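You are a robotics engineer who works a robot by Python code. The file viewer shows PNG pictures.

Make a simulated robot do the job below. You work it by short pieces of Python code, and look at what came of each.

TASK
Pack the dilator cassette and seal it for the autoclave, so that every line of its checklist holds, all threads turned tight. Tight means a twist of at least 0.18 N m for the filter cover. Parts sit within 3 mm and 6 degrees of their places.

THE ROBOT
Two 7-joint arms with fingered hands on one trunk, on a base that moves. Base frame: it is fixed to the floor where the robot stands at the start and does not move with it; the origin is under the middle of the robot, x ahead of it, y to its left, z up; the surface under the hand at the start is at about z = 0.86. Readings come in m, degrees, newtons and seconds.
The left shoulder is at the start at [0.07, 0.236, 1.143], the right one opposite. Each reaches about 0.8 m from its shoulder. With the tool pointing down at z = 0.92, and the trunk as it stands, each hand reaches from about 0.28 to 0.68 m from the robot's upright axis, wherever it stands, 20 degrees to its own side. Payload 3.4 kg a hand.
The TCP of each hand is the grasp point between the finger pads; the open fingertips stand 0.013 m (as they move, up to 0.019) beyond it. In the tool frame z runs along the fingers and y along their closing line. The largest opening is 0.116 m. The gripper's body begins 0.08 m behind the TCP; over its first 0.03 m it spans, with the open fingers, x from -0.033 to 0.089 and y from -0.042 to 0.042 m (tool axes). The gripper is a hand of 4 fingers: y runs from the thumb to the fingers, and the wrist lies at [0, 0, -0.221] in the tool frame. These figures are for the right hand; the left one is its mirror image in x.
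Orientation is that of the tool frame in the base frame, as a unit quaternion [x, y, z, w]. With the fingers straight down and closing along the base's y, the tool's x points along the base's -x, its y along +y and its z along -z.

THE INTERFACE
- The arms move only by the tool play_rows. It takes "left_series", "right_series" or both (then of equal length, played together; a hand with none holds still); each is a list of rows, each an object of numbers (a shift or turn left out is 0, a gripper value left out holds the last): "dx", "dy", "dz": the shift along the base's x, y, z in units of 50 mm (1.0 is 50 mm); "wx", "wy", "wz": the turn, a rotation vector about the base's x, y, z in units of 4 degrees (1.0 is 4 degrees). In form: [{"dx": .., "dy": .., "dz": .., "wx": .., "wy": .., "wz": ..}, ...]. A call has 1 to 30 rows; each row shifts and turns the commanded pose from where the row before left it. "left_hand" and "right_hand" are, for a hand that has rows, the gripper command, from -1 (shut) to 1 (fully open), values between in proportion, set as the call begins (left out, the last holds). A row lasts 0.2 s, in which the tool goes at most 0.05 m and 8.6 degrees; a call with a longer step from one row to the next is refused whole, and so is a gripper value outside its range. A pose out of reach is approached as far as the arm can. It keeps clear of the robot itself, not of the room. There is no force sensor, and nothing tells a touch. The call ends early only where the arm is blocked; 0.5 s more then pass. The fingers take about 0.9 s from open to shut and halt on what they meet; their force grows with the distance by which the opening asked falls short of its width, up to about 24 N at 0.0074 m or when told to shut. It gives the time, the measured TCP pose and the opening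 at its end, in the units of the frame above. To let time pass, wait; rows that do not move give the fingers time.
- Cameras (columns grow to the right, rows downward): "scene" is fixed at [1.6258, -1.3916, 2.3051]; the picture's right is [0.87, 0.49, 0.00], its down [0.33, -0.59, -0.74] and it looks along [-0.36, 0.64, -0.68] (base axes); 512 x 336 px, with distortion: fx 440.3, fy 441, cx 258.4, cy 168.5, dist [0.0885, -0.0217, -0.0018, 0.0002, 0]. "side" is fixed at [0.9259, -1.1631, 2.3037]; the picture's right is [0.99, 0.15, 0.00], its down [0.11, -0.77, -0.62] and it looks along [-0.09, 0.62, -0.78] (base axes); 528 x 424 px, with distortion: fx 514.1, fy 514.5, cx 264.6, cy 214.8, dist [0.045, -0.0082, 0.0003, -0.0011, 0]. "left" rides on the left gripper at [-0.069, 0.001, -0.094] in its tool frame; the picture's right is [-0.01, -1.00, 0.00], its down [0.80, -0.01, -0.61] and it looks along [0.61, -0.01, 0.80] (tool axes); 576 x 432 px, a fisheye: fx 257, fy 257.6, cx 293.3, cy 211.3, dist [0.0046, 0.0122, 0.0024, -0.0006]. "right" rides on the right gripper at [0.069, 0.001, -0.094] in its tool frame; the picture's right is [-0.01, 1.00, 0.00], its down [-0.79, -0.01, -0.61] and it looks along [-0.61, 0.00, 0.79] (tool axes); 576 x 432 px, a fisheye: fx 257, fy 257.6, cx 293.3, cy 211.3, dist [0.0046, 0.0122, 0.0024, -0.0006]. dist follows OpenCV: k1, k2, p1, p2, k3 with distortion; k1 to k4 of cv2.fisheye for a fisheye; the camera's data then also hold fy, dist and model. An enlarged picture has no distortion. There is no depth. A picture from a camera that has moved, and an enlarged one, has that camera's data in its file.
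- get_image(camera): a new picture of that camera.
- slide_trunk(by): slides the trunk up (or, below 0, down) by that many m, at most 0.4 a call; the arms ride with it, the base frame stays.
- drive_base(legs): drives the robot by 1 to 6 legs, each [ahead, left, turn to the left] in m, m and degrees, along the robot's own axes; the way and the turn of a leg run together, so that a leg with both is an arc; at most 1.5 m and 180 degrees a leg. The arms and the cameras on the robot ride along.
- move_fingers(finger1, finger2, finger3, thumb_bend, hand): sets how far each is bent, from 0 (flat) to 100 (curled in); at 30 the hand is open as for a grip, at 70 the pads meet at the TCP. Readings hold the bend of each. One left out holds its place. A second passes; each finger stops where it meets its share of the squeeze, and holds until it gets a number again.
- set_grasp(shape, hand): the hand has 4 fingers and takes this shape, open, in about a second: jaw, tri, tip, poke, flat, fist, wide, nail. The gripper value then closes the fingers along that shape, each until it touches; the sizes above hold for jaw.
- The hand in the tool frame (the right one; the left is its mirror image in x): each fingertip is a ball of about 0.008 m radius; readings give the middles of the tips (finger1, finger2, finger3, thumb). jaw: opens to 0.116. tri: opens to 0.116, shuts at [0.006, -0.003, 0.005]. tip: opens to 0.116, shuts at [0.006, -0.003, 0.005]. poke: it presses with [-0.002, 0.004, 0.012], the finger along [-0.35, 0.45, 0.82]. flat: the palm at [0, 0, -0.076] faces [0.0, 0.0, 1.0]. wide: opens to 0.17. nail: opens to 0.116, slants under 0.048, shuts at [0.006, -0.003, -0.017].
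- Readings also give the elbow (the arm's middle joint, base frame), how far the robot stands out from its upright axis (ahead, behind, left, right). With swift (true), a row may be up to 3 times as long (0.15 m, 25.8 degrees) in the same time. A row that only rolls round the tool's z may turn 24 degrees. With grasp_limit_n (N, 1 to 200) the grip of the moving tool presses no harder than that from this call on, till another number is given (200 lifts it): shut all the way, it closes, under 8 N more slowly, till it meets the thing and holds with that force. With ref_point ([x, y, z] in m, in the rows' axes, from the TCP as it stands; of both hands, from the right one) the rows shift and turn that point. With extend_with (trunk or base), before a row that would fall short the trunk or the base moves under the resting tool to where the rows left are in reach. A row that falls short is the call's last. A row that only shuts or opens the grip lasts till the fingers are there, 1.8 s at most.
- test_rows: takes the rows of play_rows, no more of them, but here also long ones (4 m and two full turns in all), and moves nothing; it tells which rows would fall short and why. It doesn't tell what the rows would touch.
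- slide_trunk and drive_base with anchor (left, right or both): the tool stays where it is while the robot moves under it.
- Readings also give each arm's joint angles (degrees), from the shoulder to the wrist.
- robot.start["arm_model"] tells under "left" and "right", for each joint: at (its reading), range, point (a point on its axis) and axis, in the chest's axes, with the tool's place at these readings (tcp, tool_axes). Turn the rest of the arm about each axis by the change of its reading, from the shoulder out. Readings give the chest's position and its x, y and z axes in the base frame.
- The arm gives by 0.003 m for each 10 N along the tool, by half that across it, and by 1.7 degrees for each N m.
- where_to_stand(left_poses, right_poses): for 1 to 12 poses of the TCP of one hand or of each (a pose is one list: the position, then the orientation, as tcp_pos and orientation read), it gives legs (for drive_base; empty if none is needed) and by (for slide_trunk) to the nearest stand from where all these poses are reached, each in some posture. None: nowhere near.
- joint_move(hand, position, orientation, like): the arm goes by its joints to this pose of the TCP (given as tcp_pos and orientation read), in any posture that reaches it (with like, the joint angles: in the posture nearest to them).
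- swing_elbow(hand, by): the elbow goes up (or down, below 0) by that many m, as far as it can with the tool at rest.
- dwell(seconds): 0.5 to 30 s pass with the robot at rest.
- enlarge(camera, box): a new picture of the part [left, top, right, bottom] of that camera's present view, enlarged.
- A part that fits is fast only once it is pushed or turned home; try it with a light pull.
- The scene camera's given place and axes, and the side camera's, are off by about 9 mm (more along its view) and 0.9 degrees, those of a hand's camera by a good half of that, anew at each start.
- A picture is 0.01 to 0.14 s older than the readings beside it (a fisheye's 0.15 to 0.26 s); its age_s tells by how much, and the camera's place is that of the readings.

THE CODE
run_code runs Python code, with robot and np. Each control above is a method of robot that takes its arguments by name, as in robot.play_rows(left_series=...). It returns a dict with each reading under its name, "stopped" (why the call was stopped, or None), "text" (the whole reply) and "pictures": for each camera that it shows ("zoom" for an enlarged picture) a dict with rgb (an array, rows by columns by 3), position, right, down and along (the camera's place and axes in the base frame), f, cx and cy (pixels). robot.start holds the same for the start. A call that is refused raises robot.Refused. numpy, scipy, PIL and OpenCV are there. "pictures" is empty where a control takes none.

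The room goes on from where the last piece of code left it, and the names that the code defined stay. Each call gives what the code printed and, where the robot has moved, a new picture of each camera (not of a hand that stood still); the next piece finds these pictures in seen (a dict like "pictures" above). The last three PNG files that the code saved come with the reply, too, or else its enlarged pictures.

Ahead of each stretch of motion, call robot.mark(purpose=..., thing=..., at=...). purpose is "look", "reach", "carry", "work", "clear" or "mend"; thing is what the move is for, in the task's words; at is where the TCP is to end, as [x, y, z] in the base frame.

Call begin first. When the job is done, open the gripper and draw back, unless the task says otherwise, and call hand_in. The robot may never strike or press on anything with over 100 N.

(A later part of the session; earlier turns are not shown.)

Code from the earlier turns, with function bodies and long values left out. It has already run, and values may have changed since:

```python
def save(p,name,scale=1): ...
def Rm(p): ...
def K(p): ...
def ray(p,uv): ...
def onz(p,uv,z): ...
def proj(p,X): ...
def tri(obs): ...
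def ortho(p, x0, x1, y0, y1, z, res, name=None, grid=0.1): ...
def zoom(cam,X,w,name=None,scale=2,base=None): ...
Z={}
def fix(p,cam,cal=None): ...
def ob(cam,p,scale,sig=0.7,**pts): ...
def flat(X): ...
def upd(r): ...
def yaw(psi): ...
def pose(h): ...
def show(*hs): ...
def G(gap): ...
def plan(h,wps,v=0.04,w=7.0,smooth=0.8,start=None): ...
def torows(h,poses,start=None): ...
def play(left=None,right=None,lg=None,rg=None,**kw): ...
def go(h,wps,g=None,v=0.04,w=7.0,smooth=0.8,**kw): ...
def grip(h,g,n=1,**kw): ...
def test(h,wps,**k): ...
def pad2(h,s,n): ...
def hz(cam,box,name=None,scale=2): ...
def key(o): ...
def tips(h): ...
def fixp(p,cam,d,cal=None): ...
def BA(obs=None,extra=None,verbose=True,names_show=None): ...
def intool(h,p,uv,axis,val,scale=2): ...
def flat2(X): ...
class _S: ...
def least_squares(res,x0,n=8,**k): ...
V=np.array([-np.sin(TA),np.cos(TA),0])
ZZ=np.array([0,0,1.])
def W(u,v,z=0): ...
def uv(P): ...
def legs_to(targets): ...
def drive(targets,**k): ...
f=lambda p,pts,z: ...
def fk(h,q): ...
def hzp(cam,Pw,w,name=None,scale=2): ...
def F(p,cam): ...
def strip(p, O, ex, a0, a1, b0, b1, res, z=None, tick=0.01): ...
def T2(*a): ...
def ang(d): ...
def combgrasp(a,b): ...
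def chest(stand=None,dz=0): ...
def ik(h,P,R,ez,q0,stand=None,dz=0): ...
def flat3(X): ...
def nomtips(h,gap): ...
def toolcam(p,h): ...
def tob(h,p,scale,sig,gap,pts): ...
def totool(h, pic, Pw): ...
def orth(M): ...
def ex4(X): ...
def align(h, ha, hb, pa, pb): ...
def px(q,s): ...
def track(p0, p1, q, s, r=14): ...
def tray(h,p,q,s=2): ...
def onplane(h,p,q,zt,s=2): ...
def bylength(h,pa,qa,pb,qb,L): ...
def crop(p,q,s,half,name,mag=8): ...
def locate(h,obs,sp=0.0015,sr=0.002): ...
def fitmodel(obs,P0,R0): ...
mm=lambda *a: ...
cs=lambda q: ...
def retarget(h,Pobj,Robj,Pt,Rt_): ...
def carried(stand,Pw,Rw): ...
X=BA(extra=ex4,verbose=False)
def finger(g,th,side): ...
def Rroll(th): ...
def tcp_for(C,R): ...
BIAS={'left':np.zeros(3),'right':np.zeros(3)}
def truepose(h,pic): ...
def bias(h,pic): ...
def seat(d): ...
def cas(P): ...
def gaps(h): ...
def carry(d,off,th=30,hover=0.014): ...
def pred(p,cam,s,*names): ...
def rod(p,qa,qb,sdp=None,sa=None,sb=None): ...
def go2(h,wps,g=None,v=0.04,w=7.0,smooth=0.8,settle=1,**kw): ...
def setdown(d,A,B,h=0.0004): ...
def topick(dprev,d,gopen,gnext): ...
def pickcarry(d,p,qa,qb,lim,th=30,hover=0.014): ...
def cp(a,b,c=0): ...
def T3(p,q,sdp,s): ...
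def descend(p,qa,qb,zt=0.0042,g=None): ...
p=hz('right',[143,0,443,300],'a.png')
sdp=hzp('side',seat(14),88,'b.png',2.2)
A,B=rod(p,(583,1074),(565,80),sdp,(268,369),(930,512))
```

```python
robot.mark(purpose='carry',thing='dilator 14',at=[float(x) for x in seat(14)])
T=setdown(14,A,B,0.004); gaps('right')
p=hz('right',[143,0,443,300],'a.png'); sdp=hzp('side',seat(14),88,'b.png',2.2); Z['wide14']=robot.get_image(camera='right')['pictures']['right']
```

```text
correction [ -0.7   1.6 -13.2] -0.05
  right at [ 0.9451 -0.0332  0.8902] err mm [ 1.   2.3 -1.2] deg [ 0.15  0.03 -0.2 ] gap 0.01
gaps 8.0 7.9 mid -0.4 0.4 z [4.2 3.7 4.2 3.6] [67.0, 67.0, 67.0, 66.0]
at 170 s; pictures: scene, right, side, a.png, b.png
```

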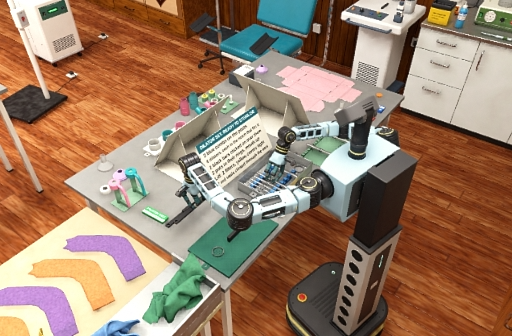

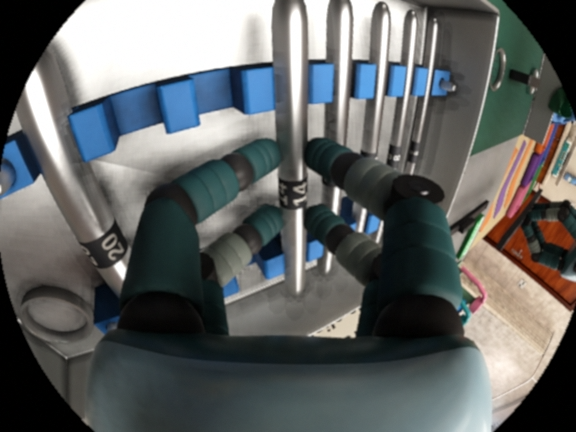

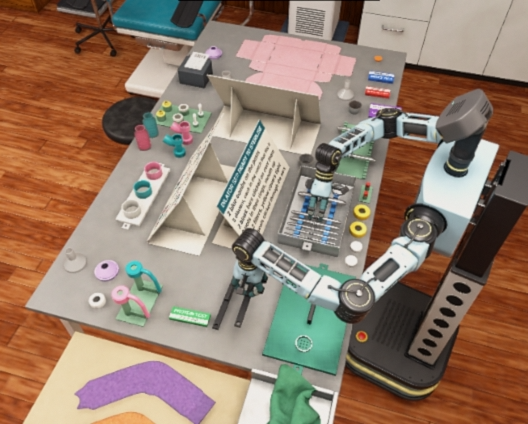

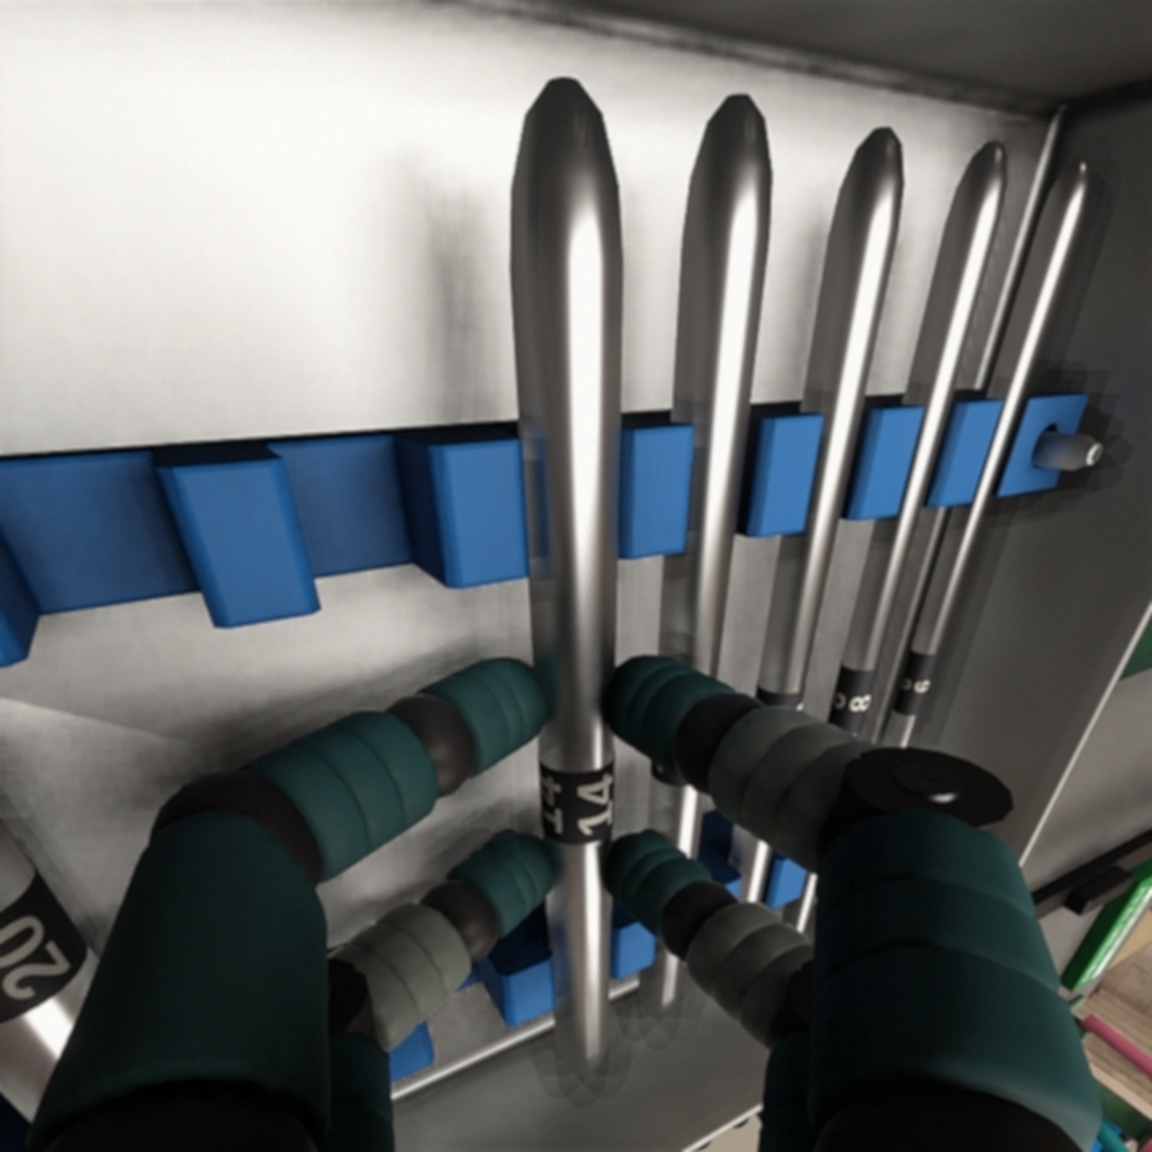

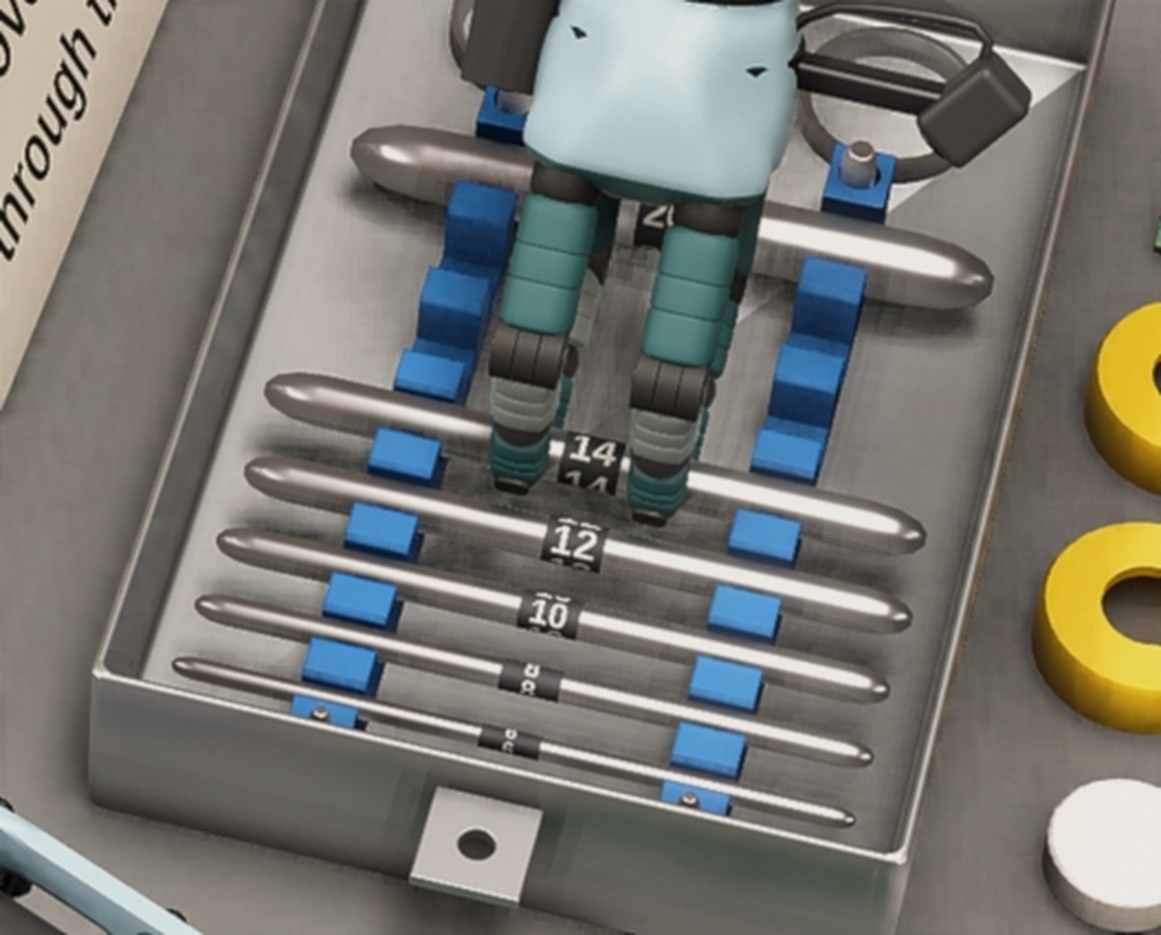

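```python
topick(14,16,0.018,0.023)
p=hz('right',[143,0,443,300],'a.png'); sdp=hzp('side',seat(14),88,'b.png',2.2)
```

```text
right at [ 0.9447 -0.0333  0.8897] err mm [ 0.6  2.2 -1.7] deg [ 0.15  0.03 -0.2 ] gap 0.0162
gaps 18.3 18.6 mid 0.0 0.2 z [4.6 4.6 4.8 5.2] [64.0, 64.0, 64.0, 64.0]
  right at [0.9561 0.0257 0.9507] err mm [ 1.3  1.1 -0.3] deg [ 0.25  0.24 -0.1 ] gap 0.0168
  right at [1.0815 0.4304 0.9014] err mm [ 3.   2.  -0.6] deg [-0.11  0.01  0.23] gap 0.0223
gaps 24.6 22.5 mid -0.3 0.2 z [4.7 6.1 4.6 5.4] [62.0, 62.0, 62.0, 62.0]
at 177 s; pictures: scene, right, side, a.png, b.png
```

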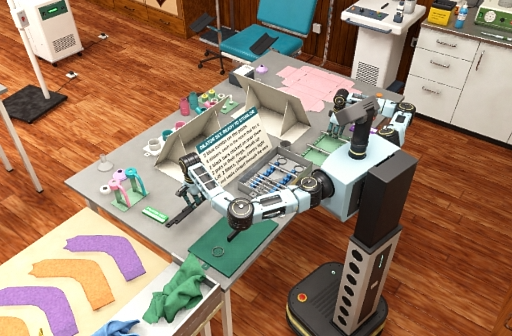

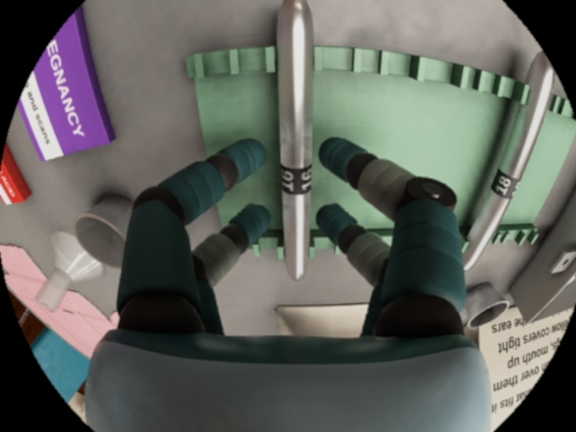

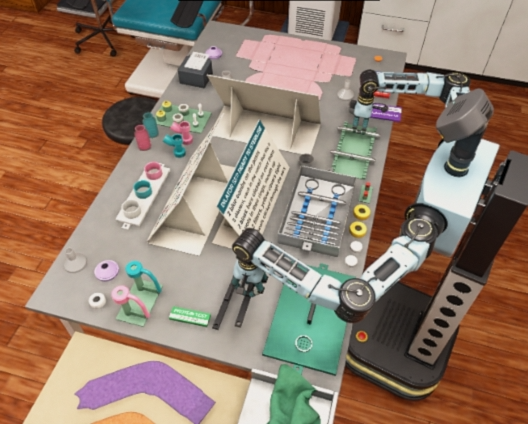

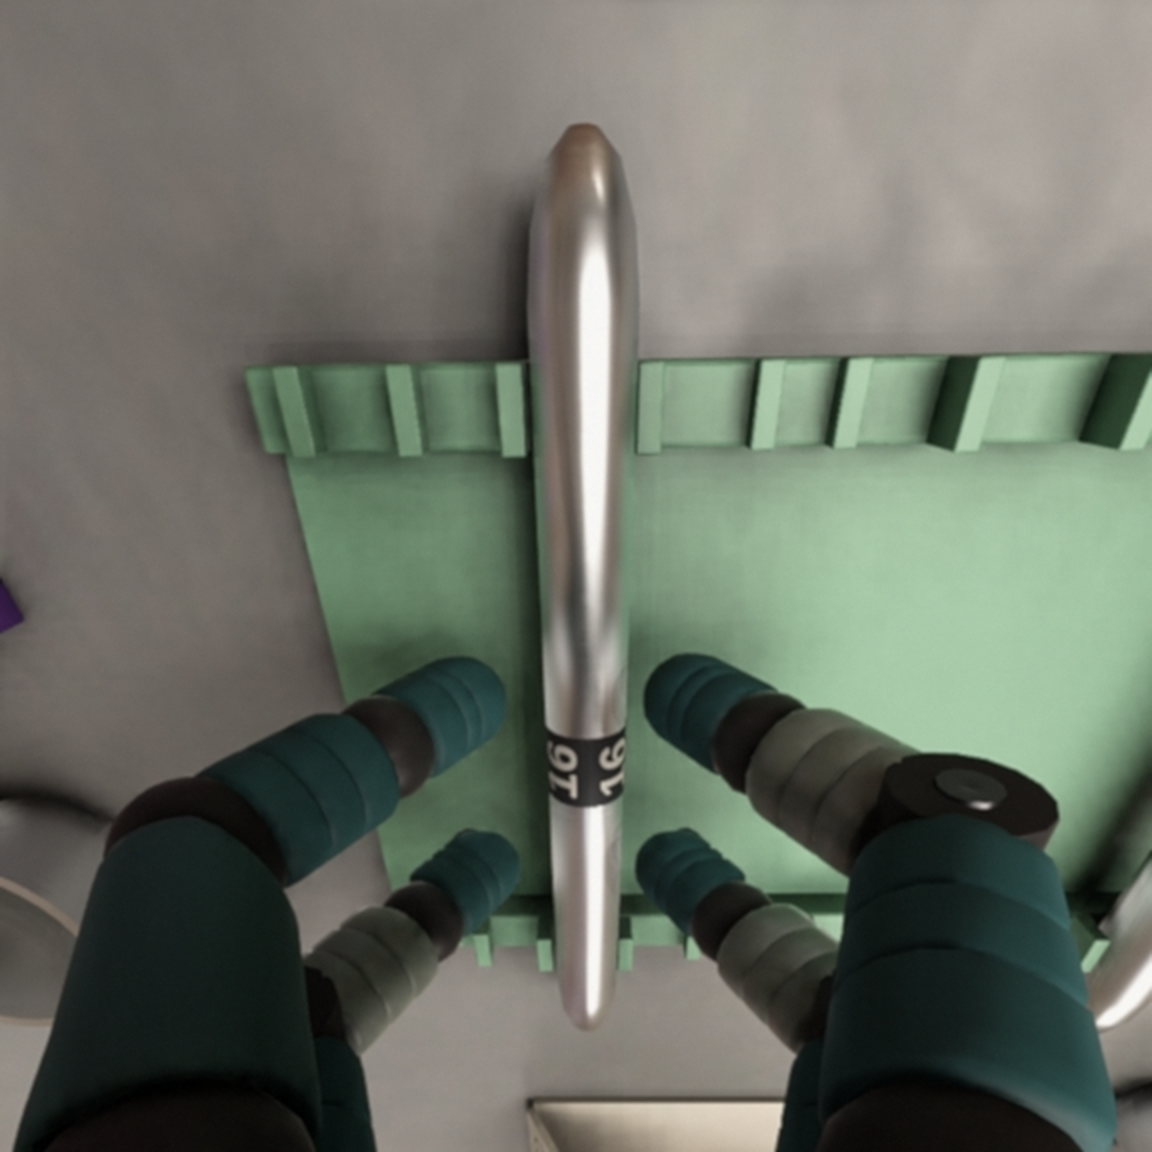

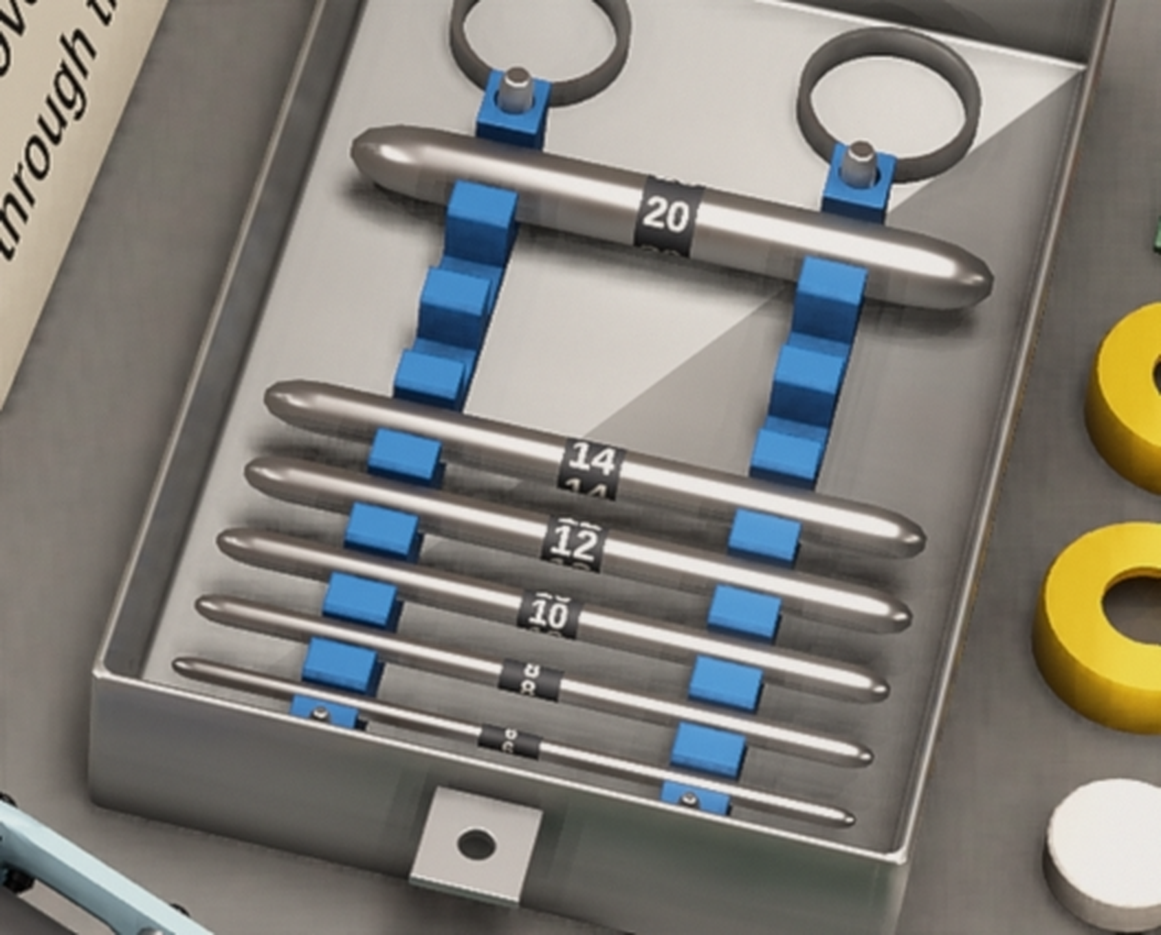

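```python
Z['pB_r3']=hz('right',[55,180,155,280],'b.png'); Z['pA_r3']=hz('right',[450,270,530,350],'c.png')
descend(p,(586,1029),(583,125),zt=0.0055); gaps('right')
p=hz('right',[143,0,443,300],'a.png')
```

```text
rod in tool [-0.0904  0.0014  0.0194] [0.0886 0.0019 0.0194]
  right at [1.0784 0.4285 0.8873] err mm [ 0.9  1.4 -0.8] deg [-0.11  0.01  0.23] gap 0.0223
gaps 24.6 22.5 mid -0.3 0.2 z [4.7 6.1 4.6 5.4] [62.0, 62.0, 62.0, 62.0]
at 178 s; pictures: scene, right, side, b.png, c.png, a.png
```

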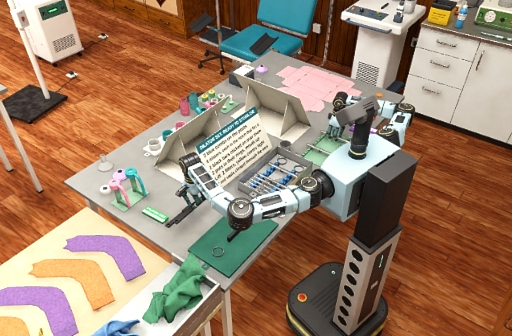

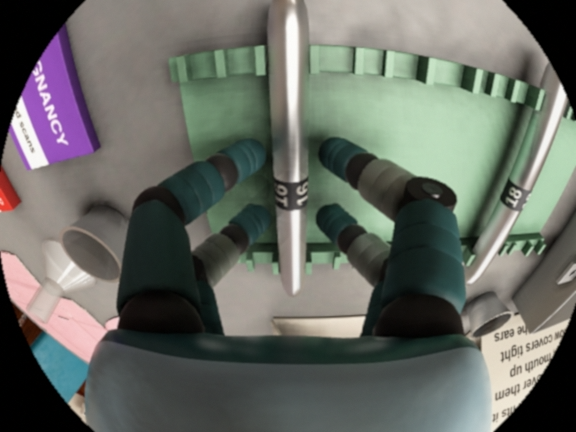

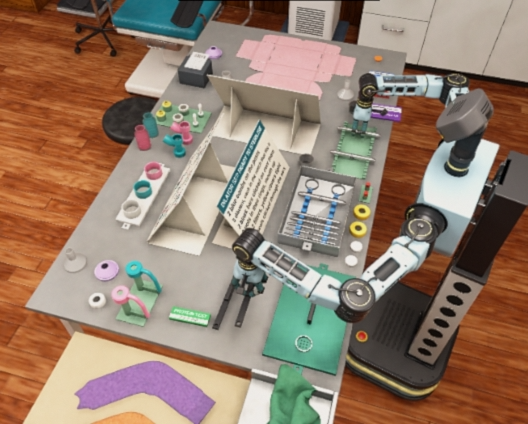

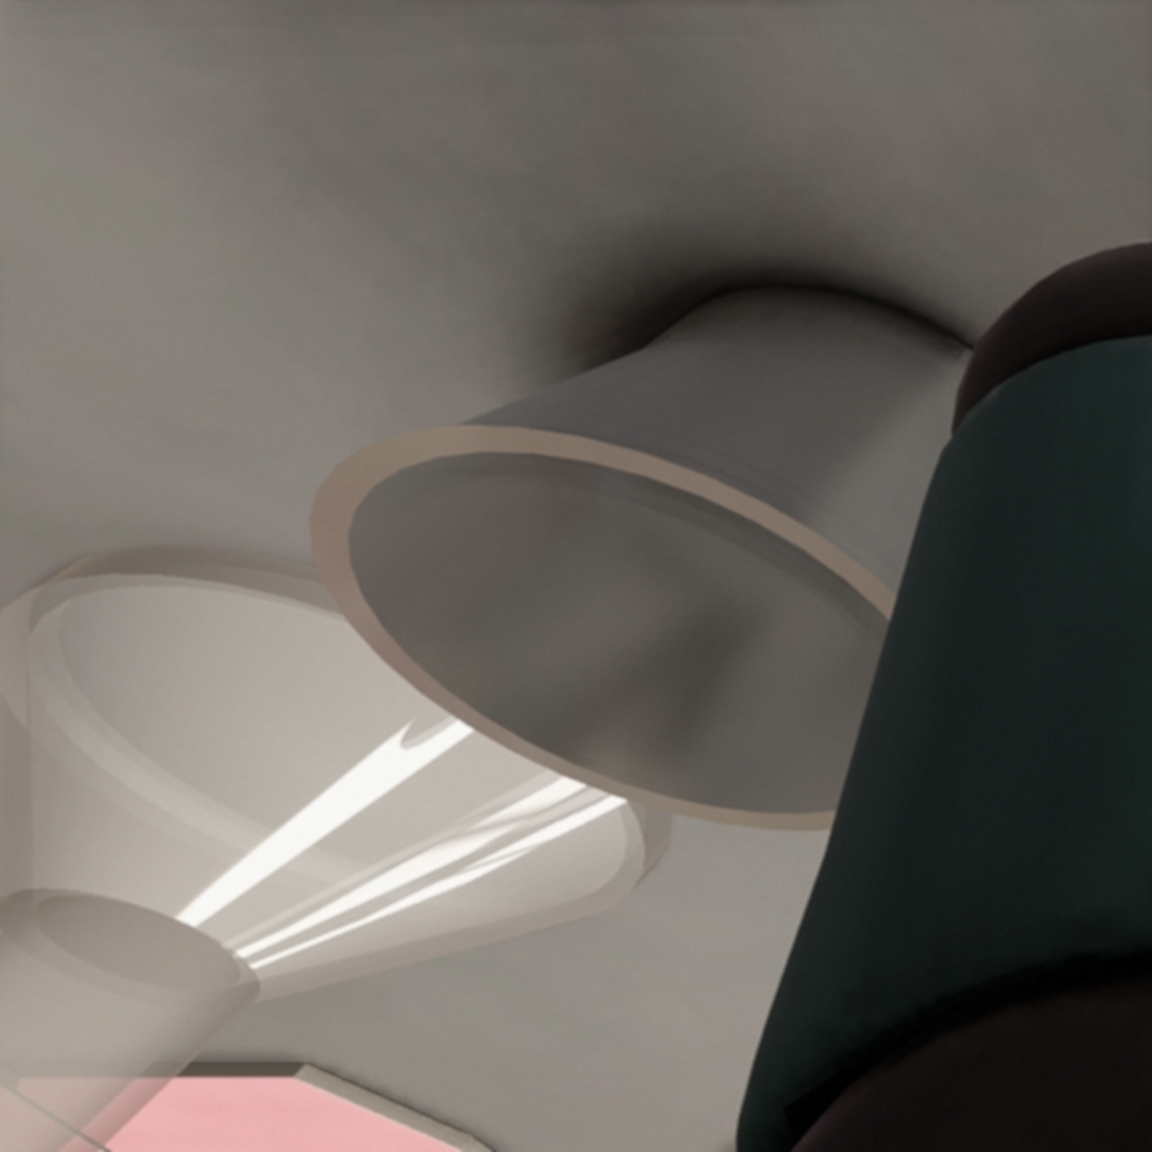

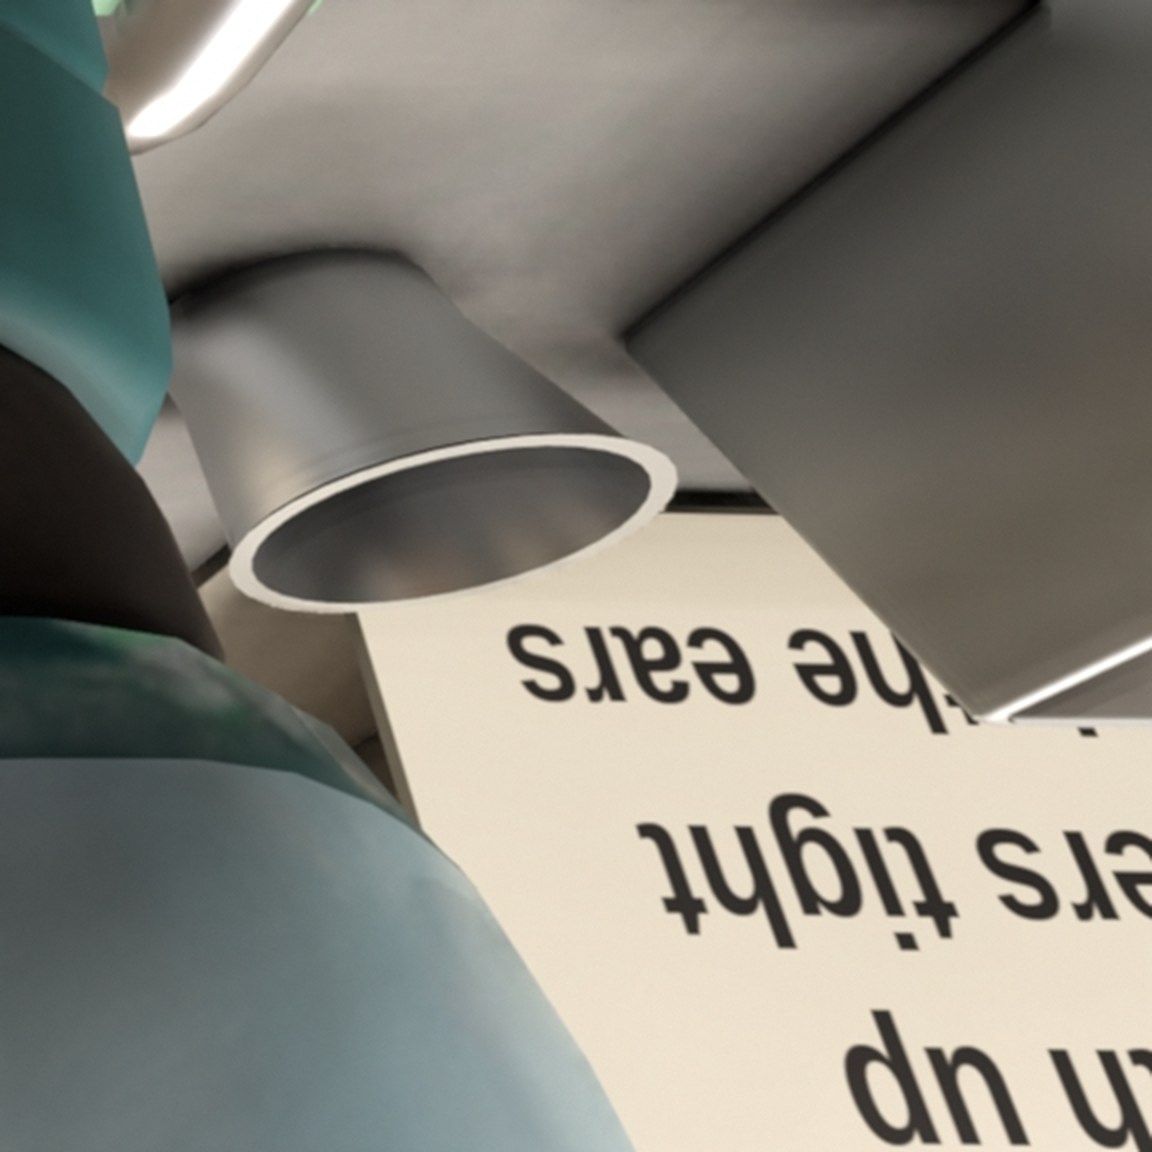

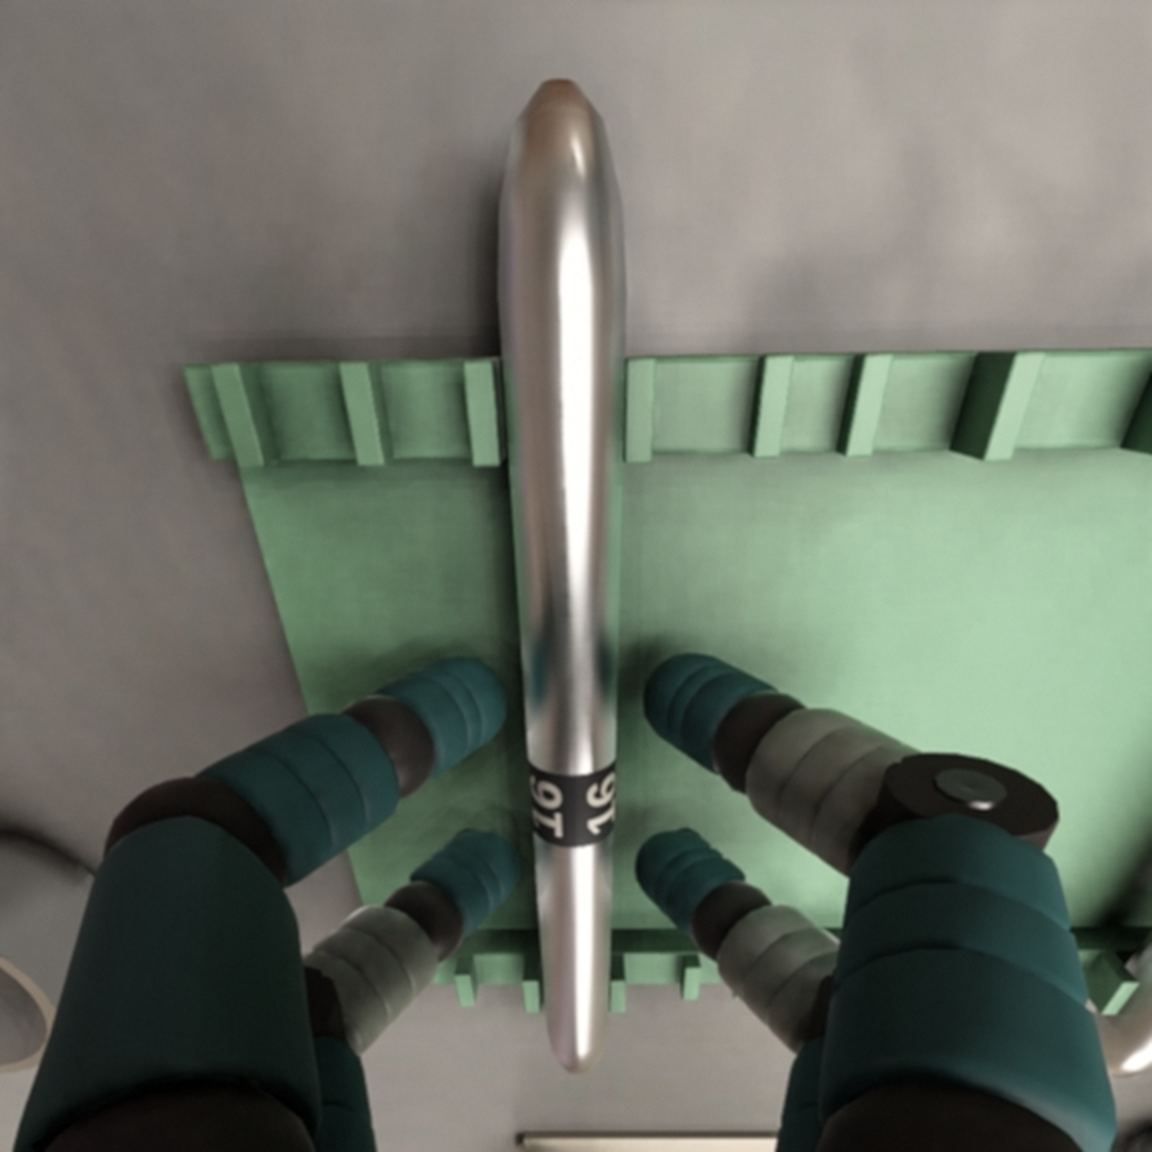

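```python
Z['pB_r4']=hz('right',[45,195,145,295],'c.png')
BIAS['right']=V*0.0024+ZZ*0.001
ok=pickcarry(16,p,(576,1073),(558,80),12,th=25,hover=0.015)
p=hz('right',[143,0,443,300],'a.png'); sdp=hzp('side',seat(16),88,'b.png',2.2)
```

```text
rod in tool [-0.3 -1.1  4.5]
  right at [1.0788 0.4287 0.8877] err mm [ 1.3  1.6 -0.4] deg [-0.11  0.01  0.23] gap 0.0112
gaps 11.1 11.0 mid -0.7 -0.3 z [4.6 3.1 4.9 4. ] [67.0, 67.0, 66.0, 66.0]
every row is in reach
right fingertips at the last pose, as now bent (base frame): [[0.967, -0.023, 0.908], [0.93, -0.017, 0.909], [0.933, 0.006, 0.897], [0.971, 0.002, 0.897]]
  right at [ 0.9504 -0.0077  0.906 ] err mm [ 1.7  0.1 -1.4] deg [ 0.24 -0.06  0.03] gap 0.0114
gaps 9.3 10.2 mid 0.2 0.1 z [4.8 3.1 5.3 2.8] [67.0, 67.0, 66.0, 66.0]
at 183 s; pictures: scene, right, side, c.png, a.png, b.png
```

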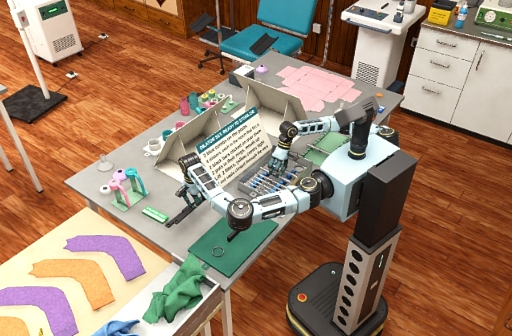

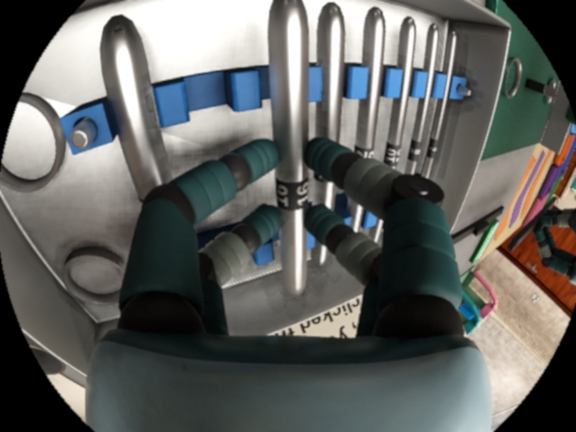

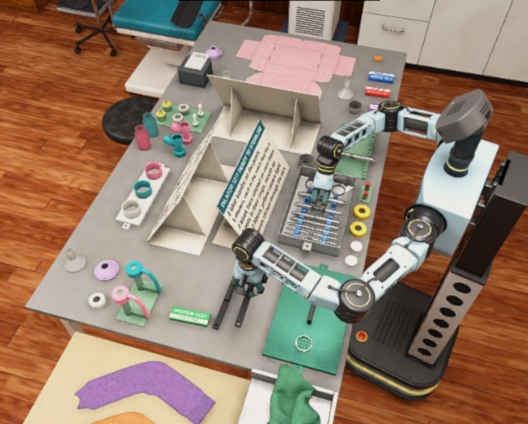

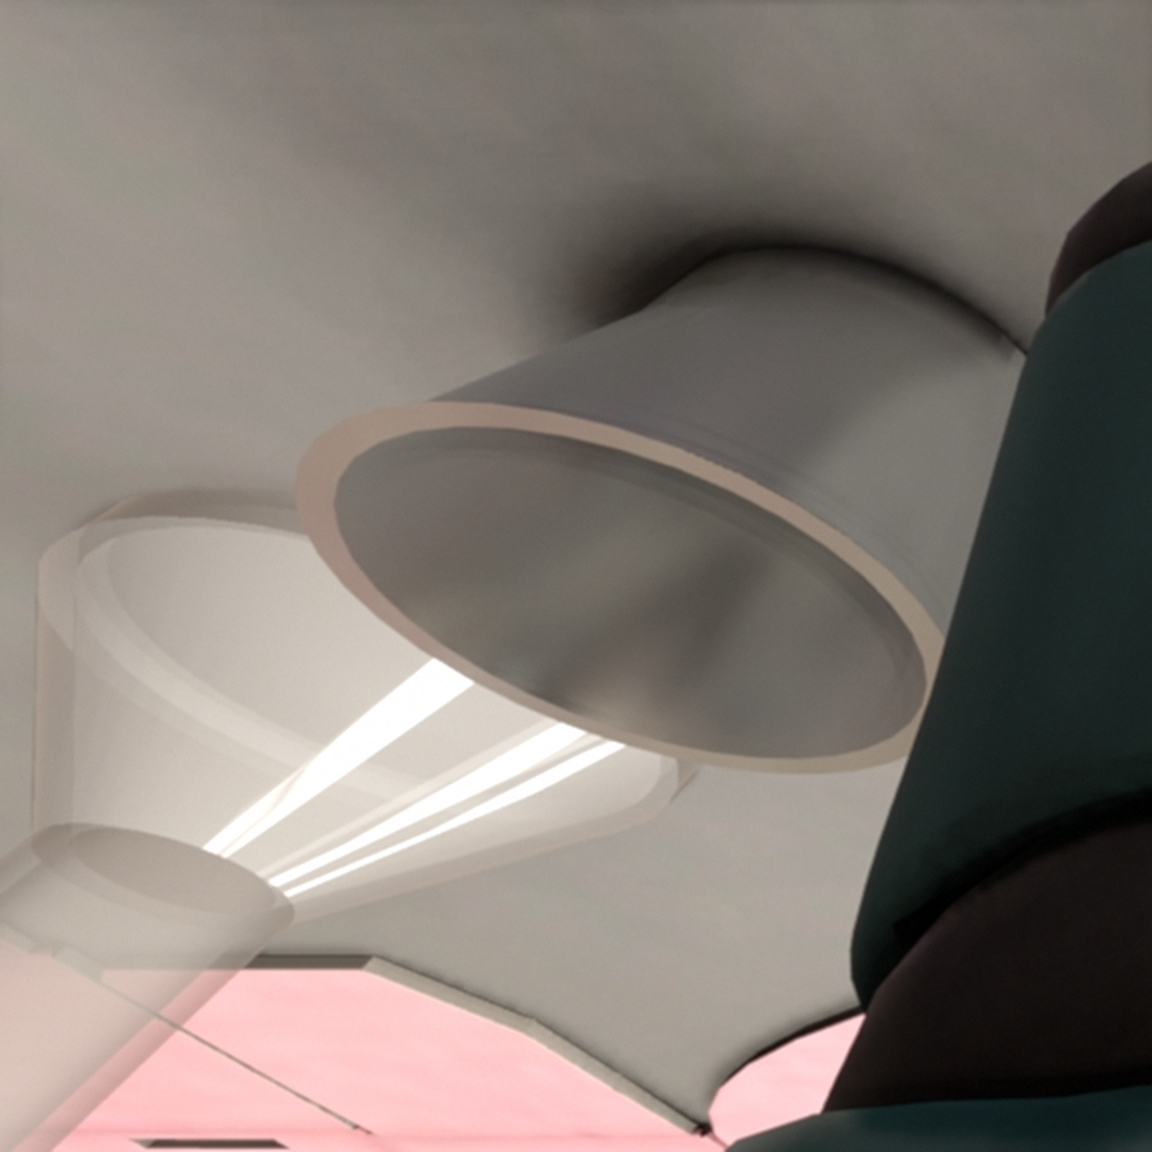

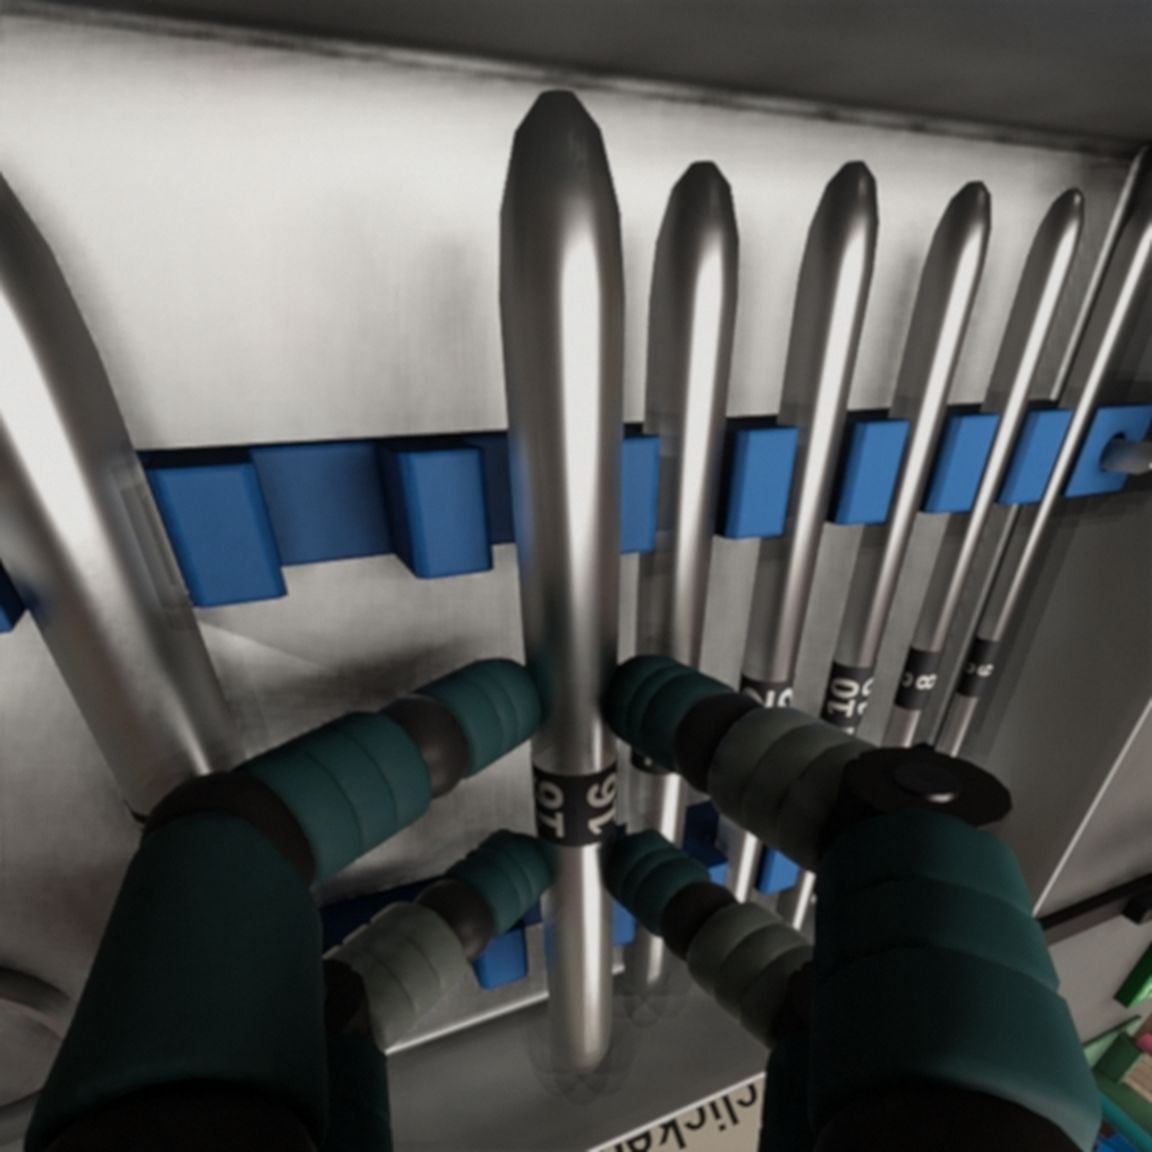

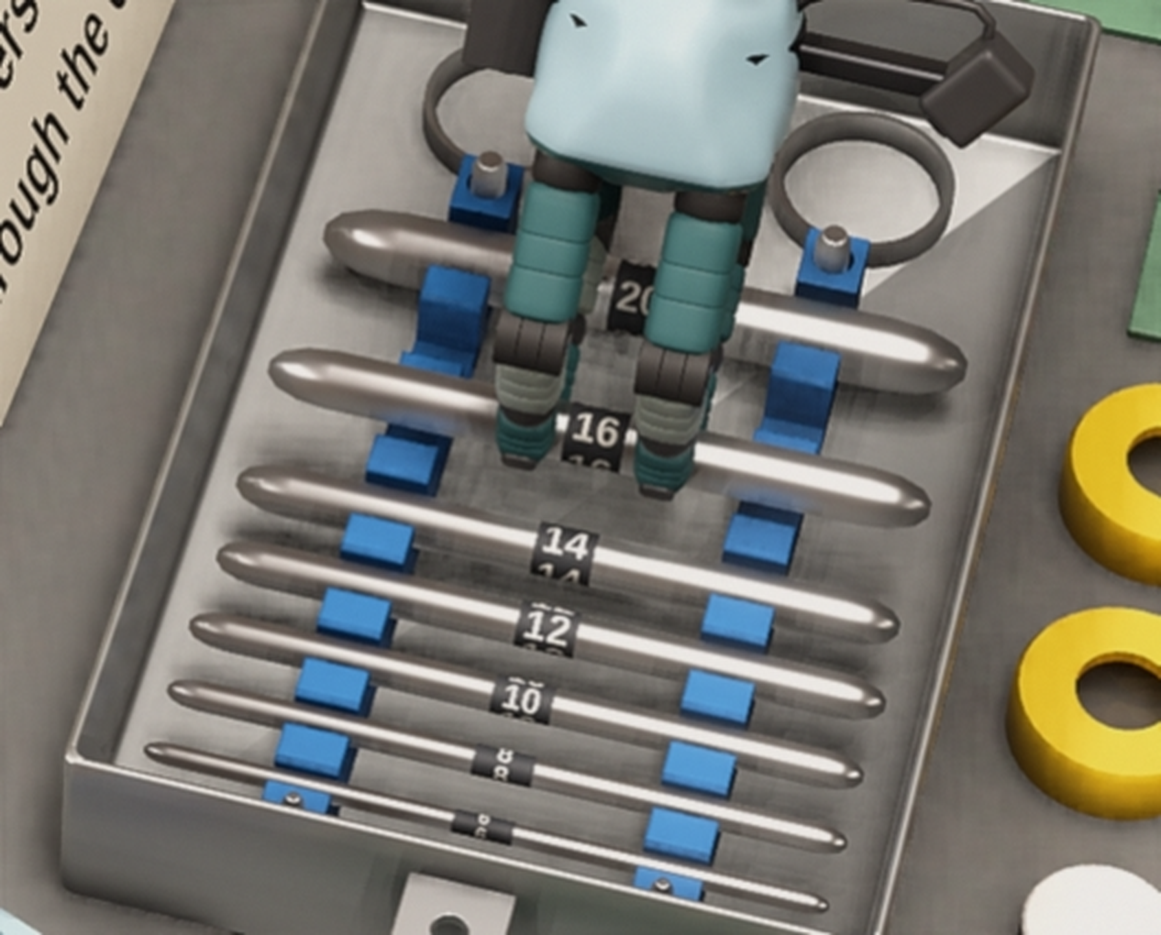

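```python
q1=hz('right',[0,80,130,210],'a.png'); q2=hz('right',[430,50,510,130],'b.png'); Z['ring_r1']=q1; Z['ring_r2']=hz('right',[45,225,145,325],'c.png')
```

```text
at 183 s; pictures: a.png, b.png, c.png
```

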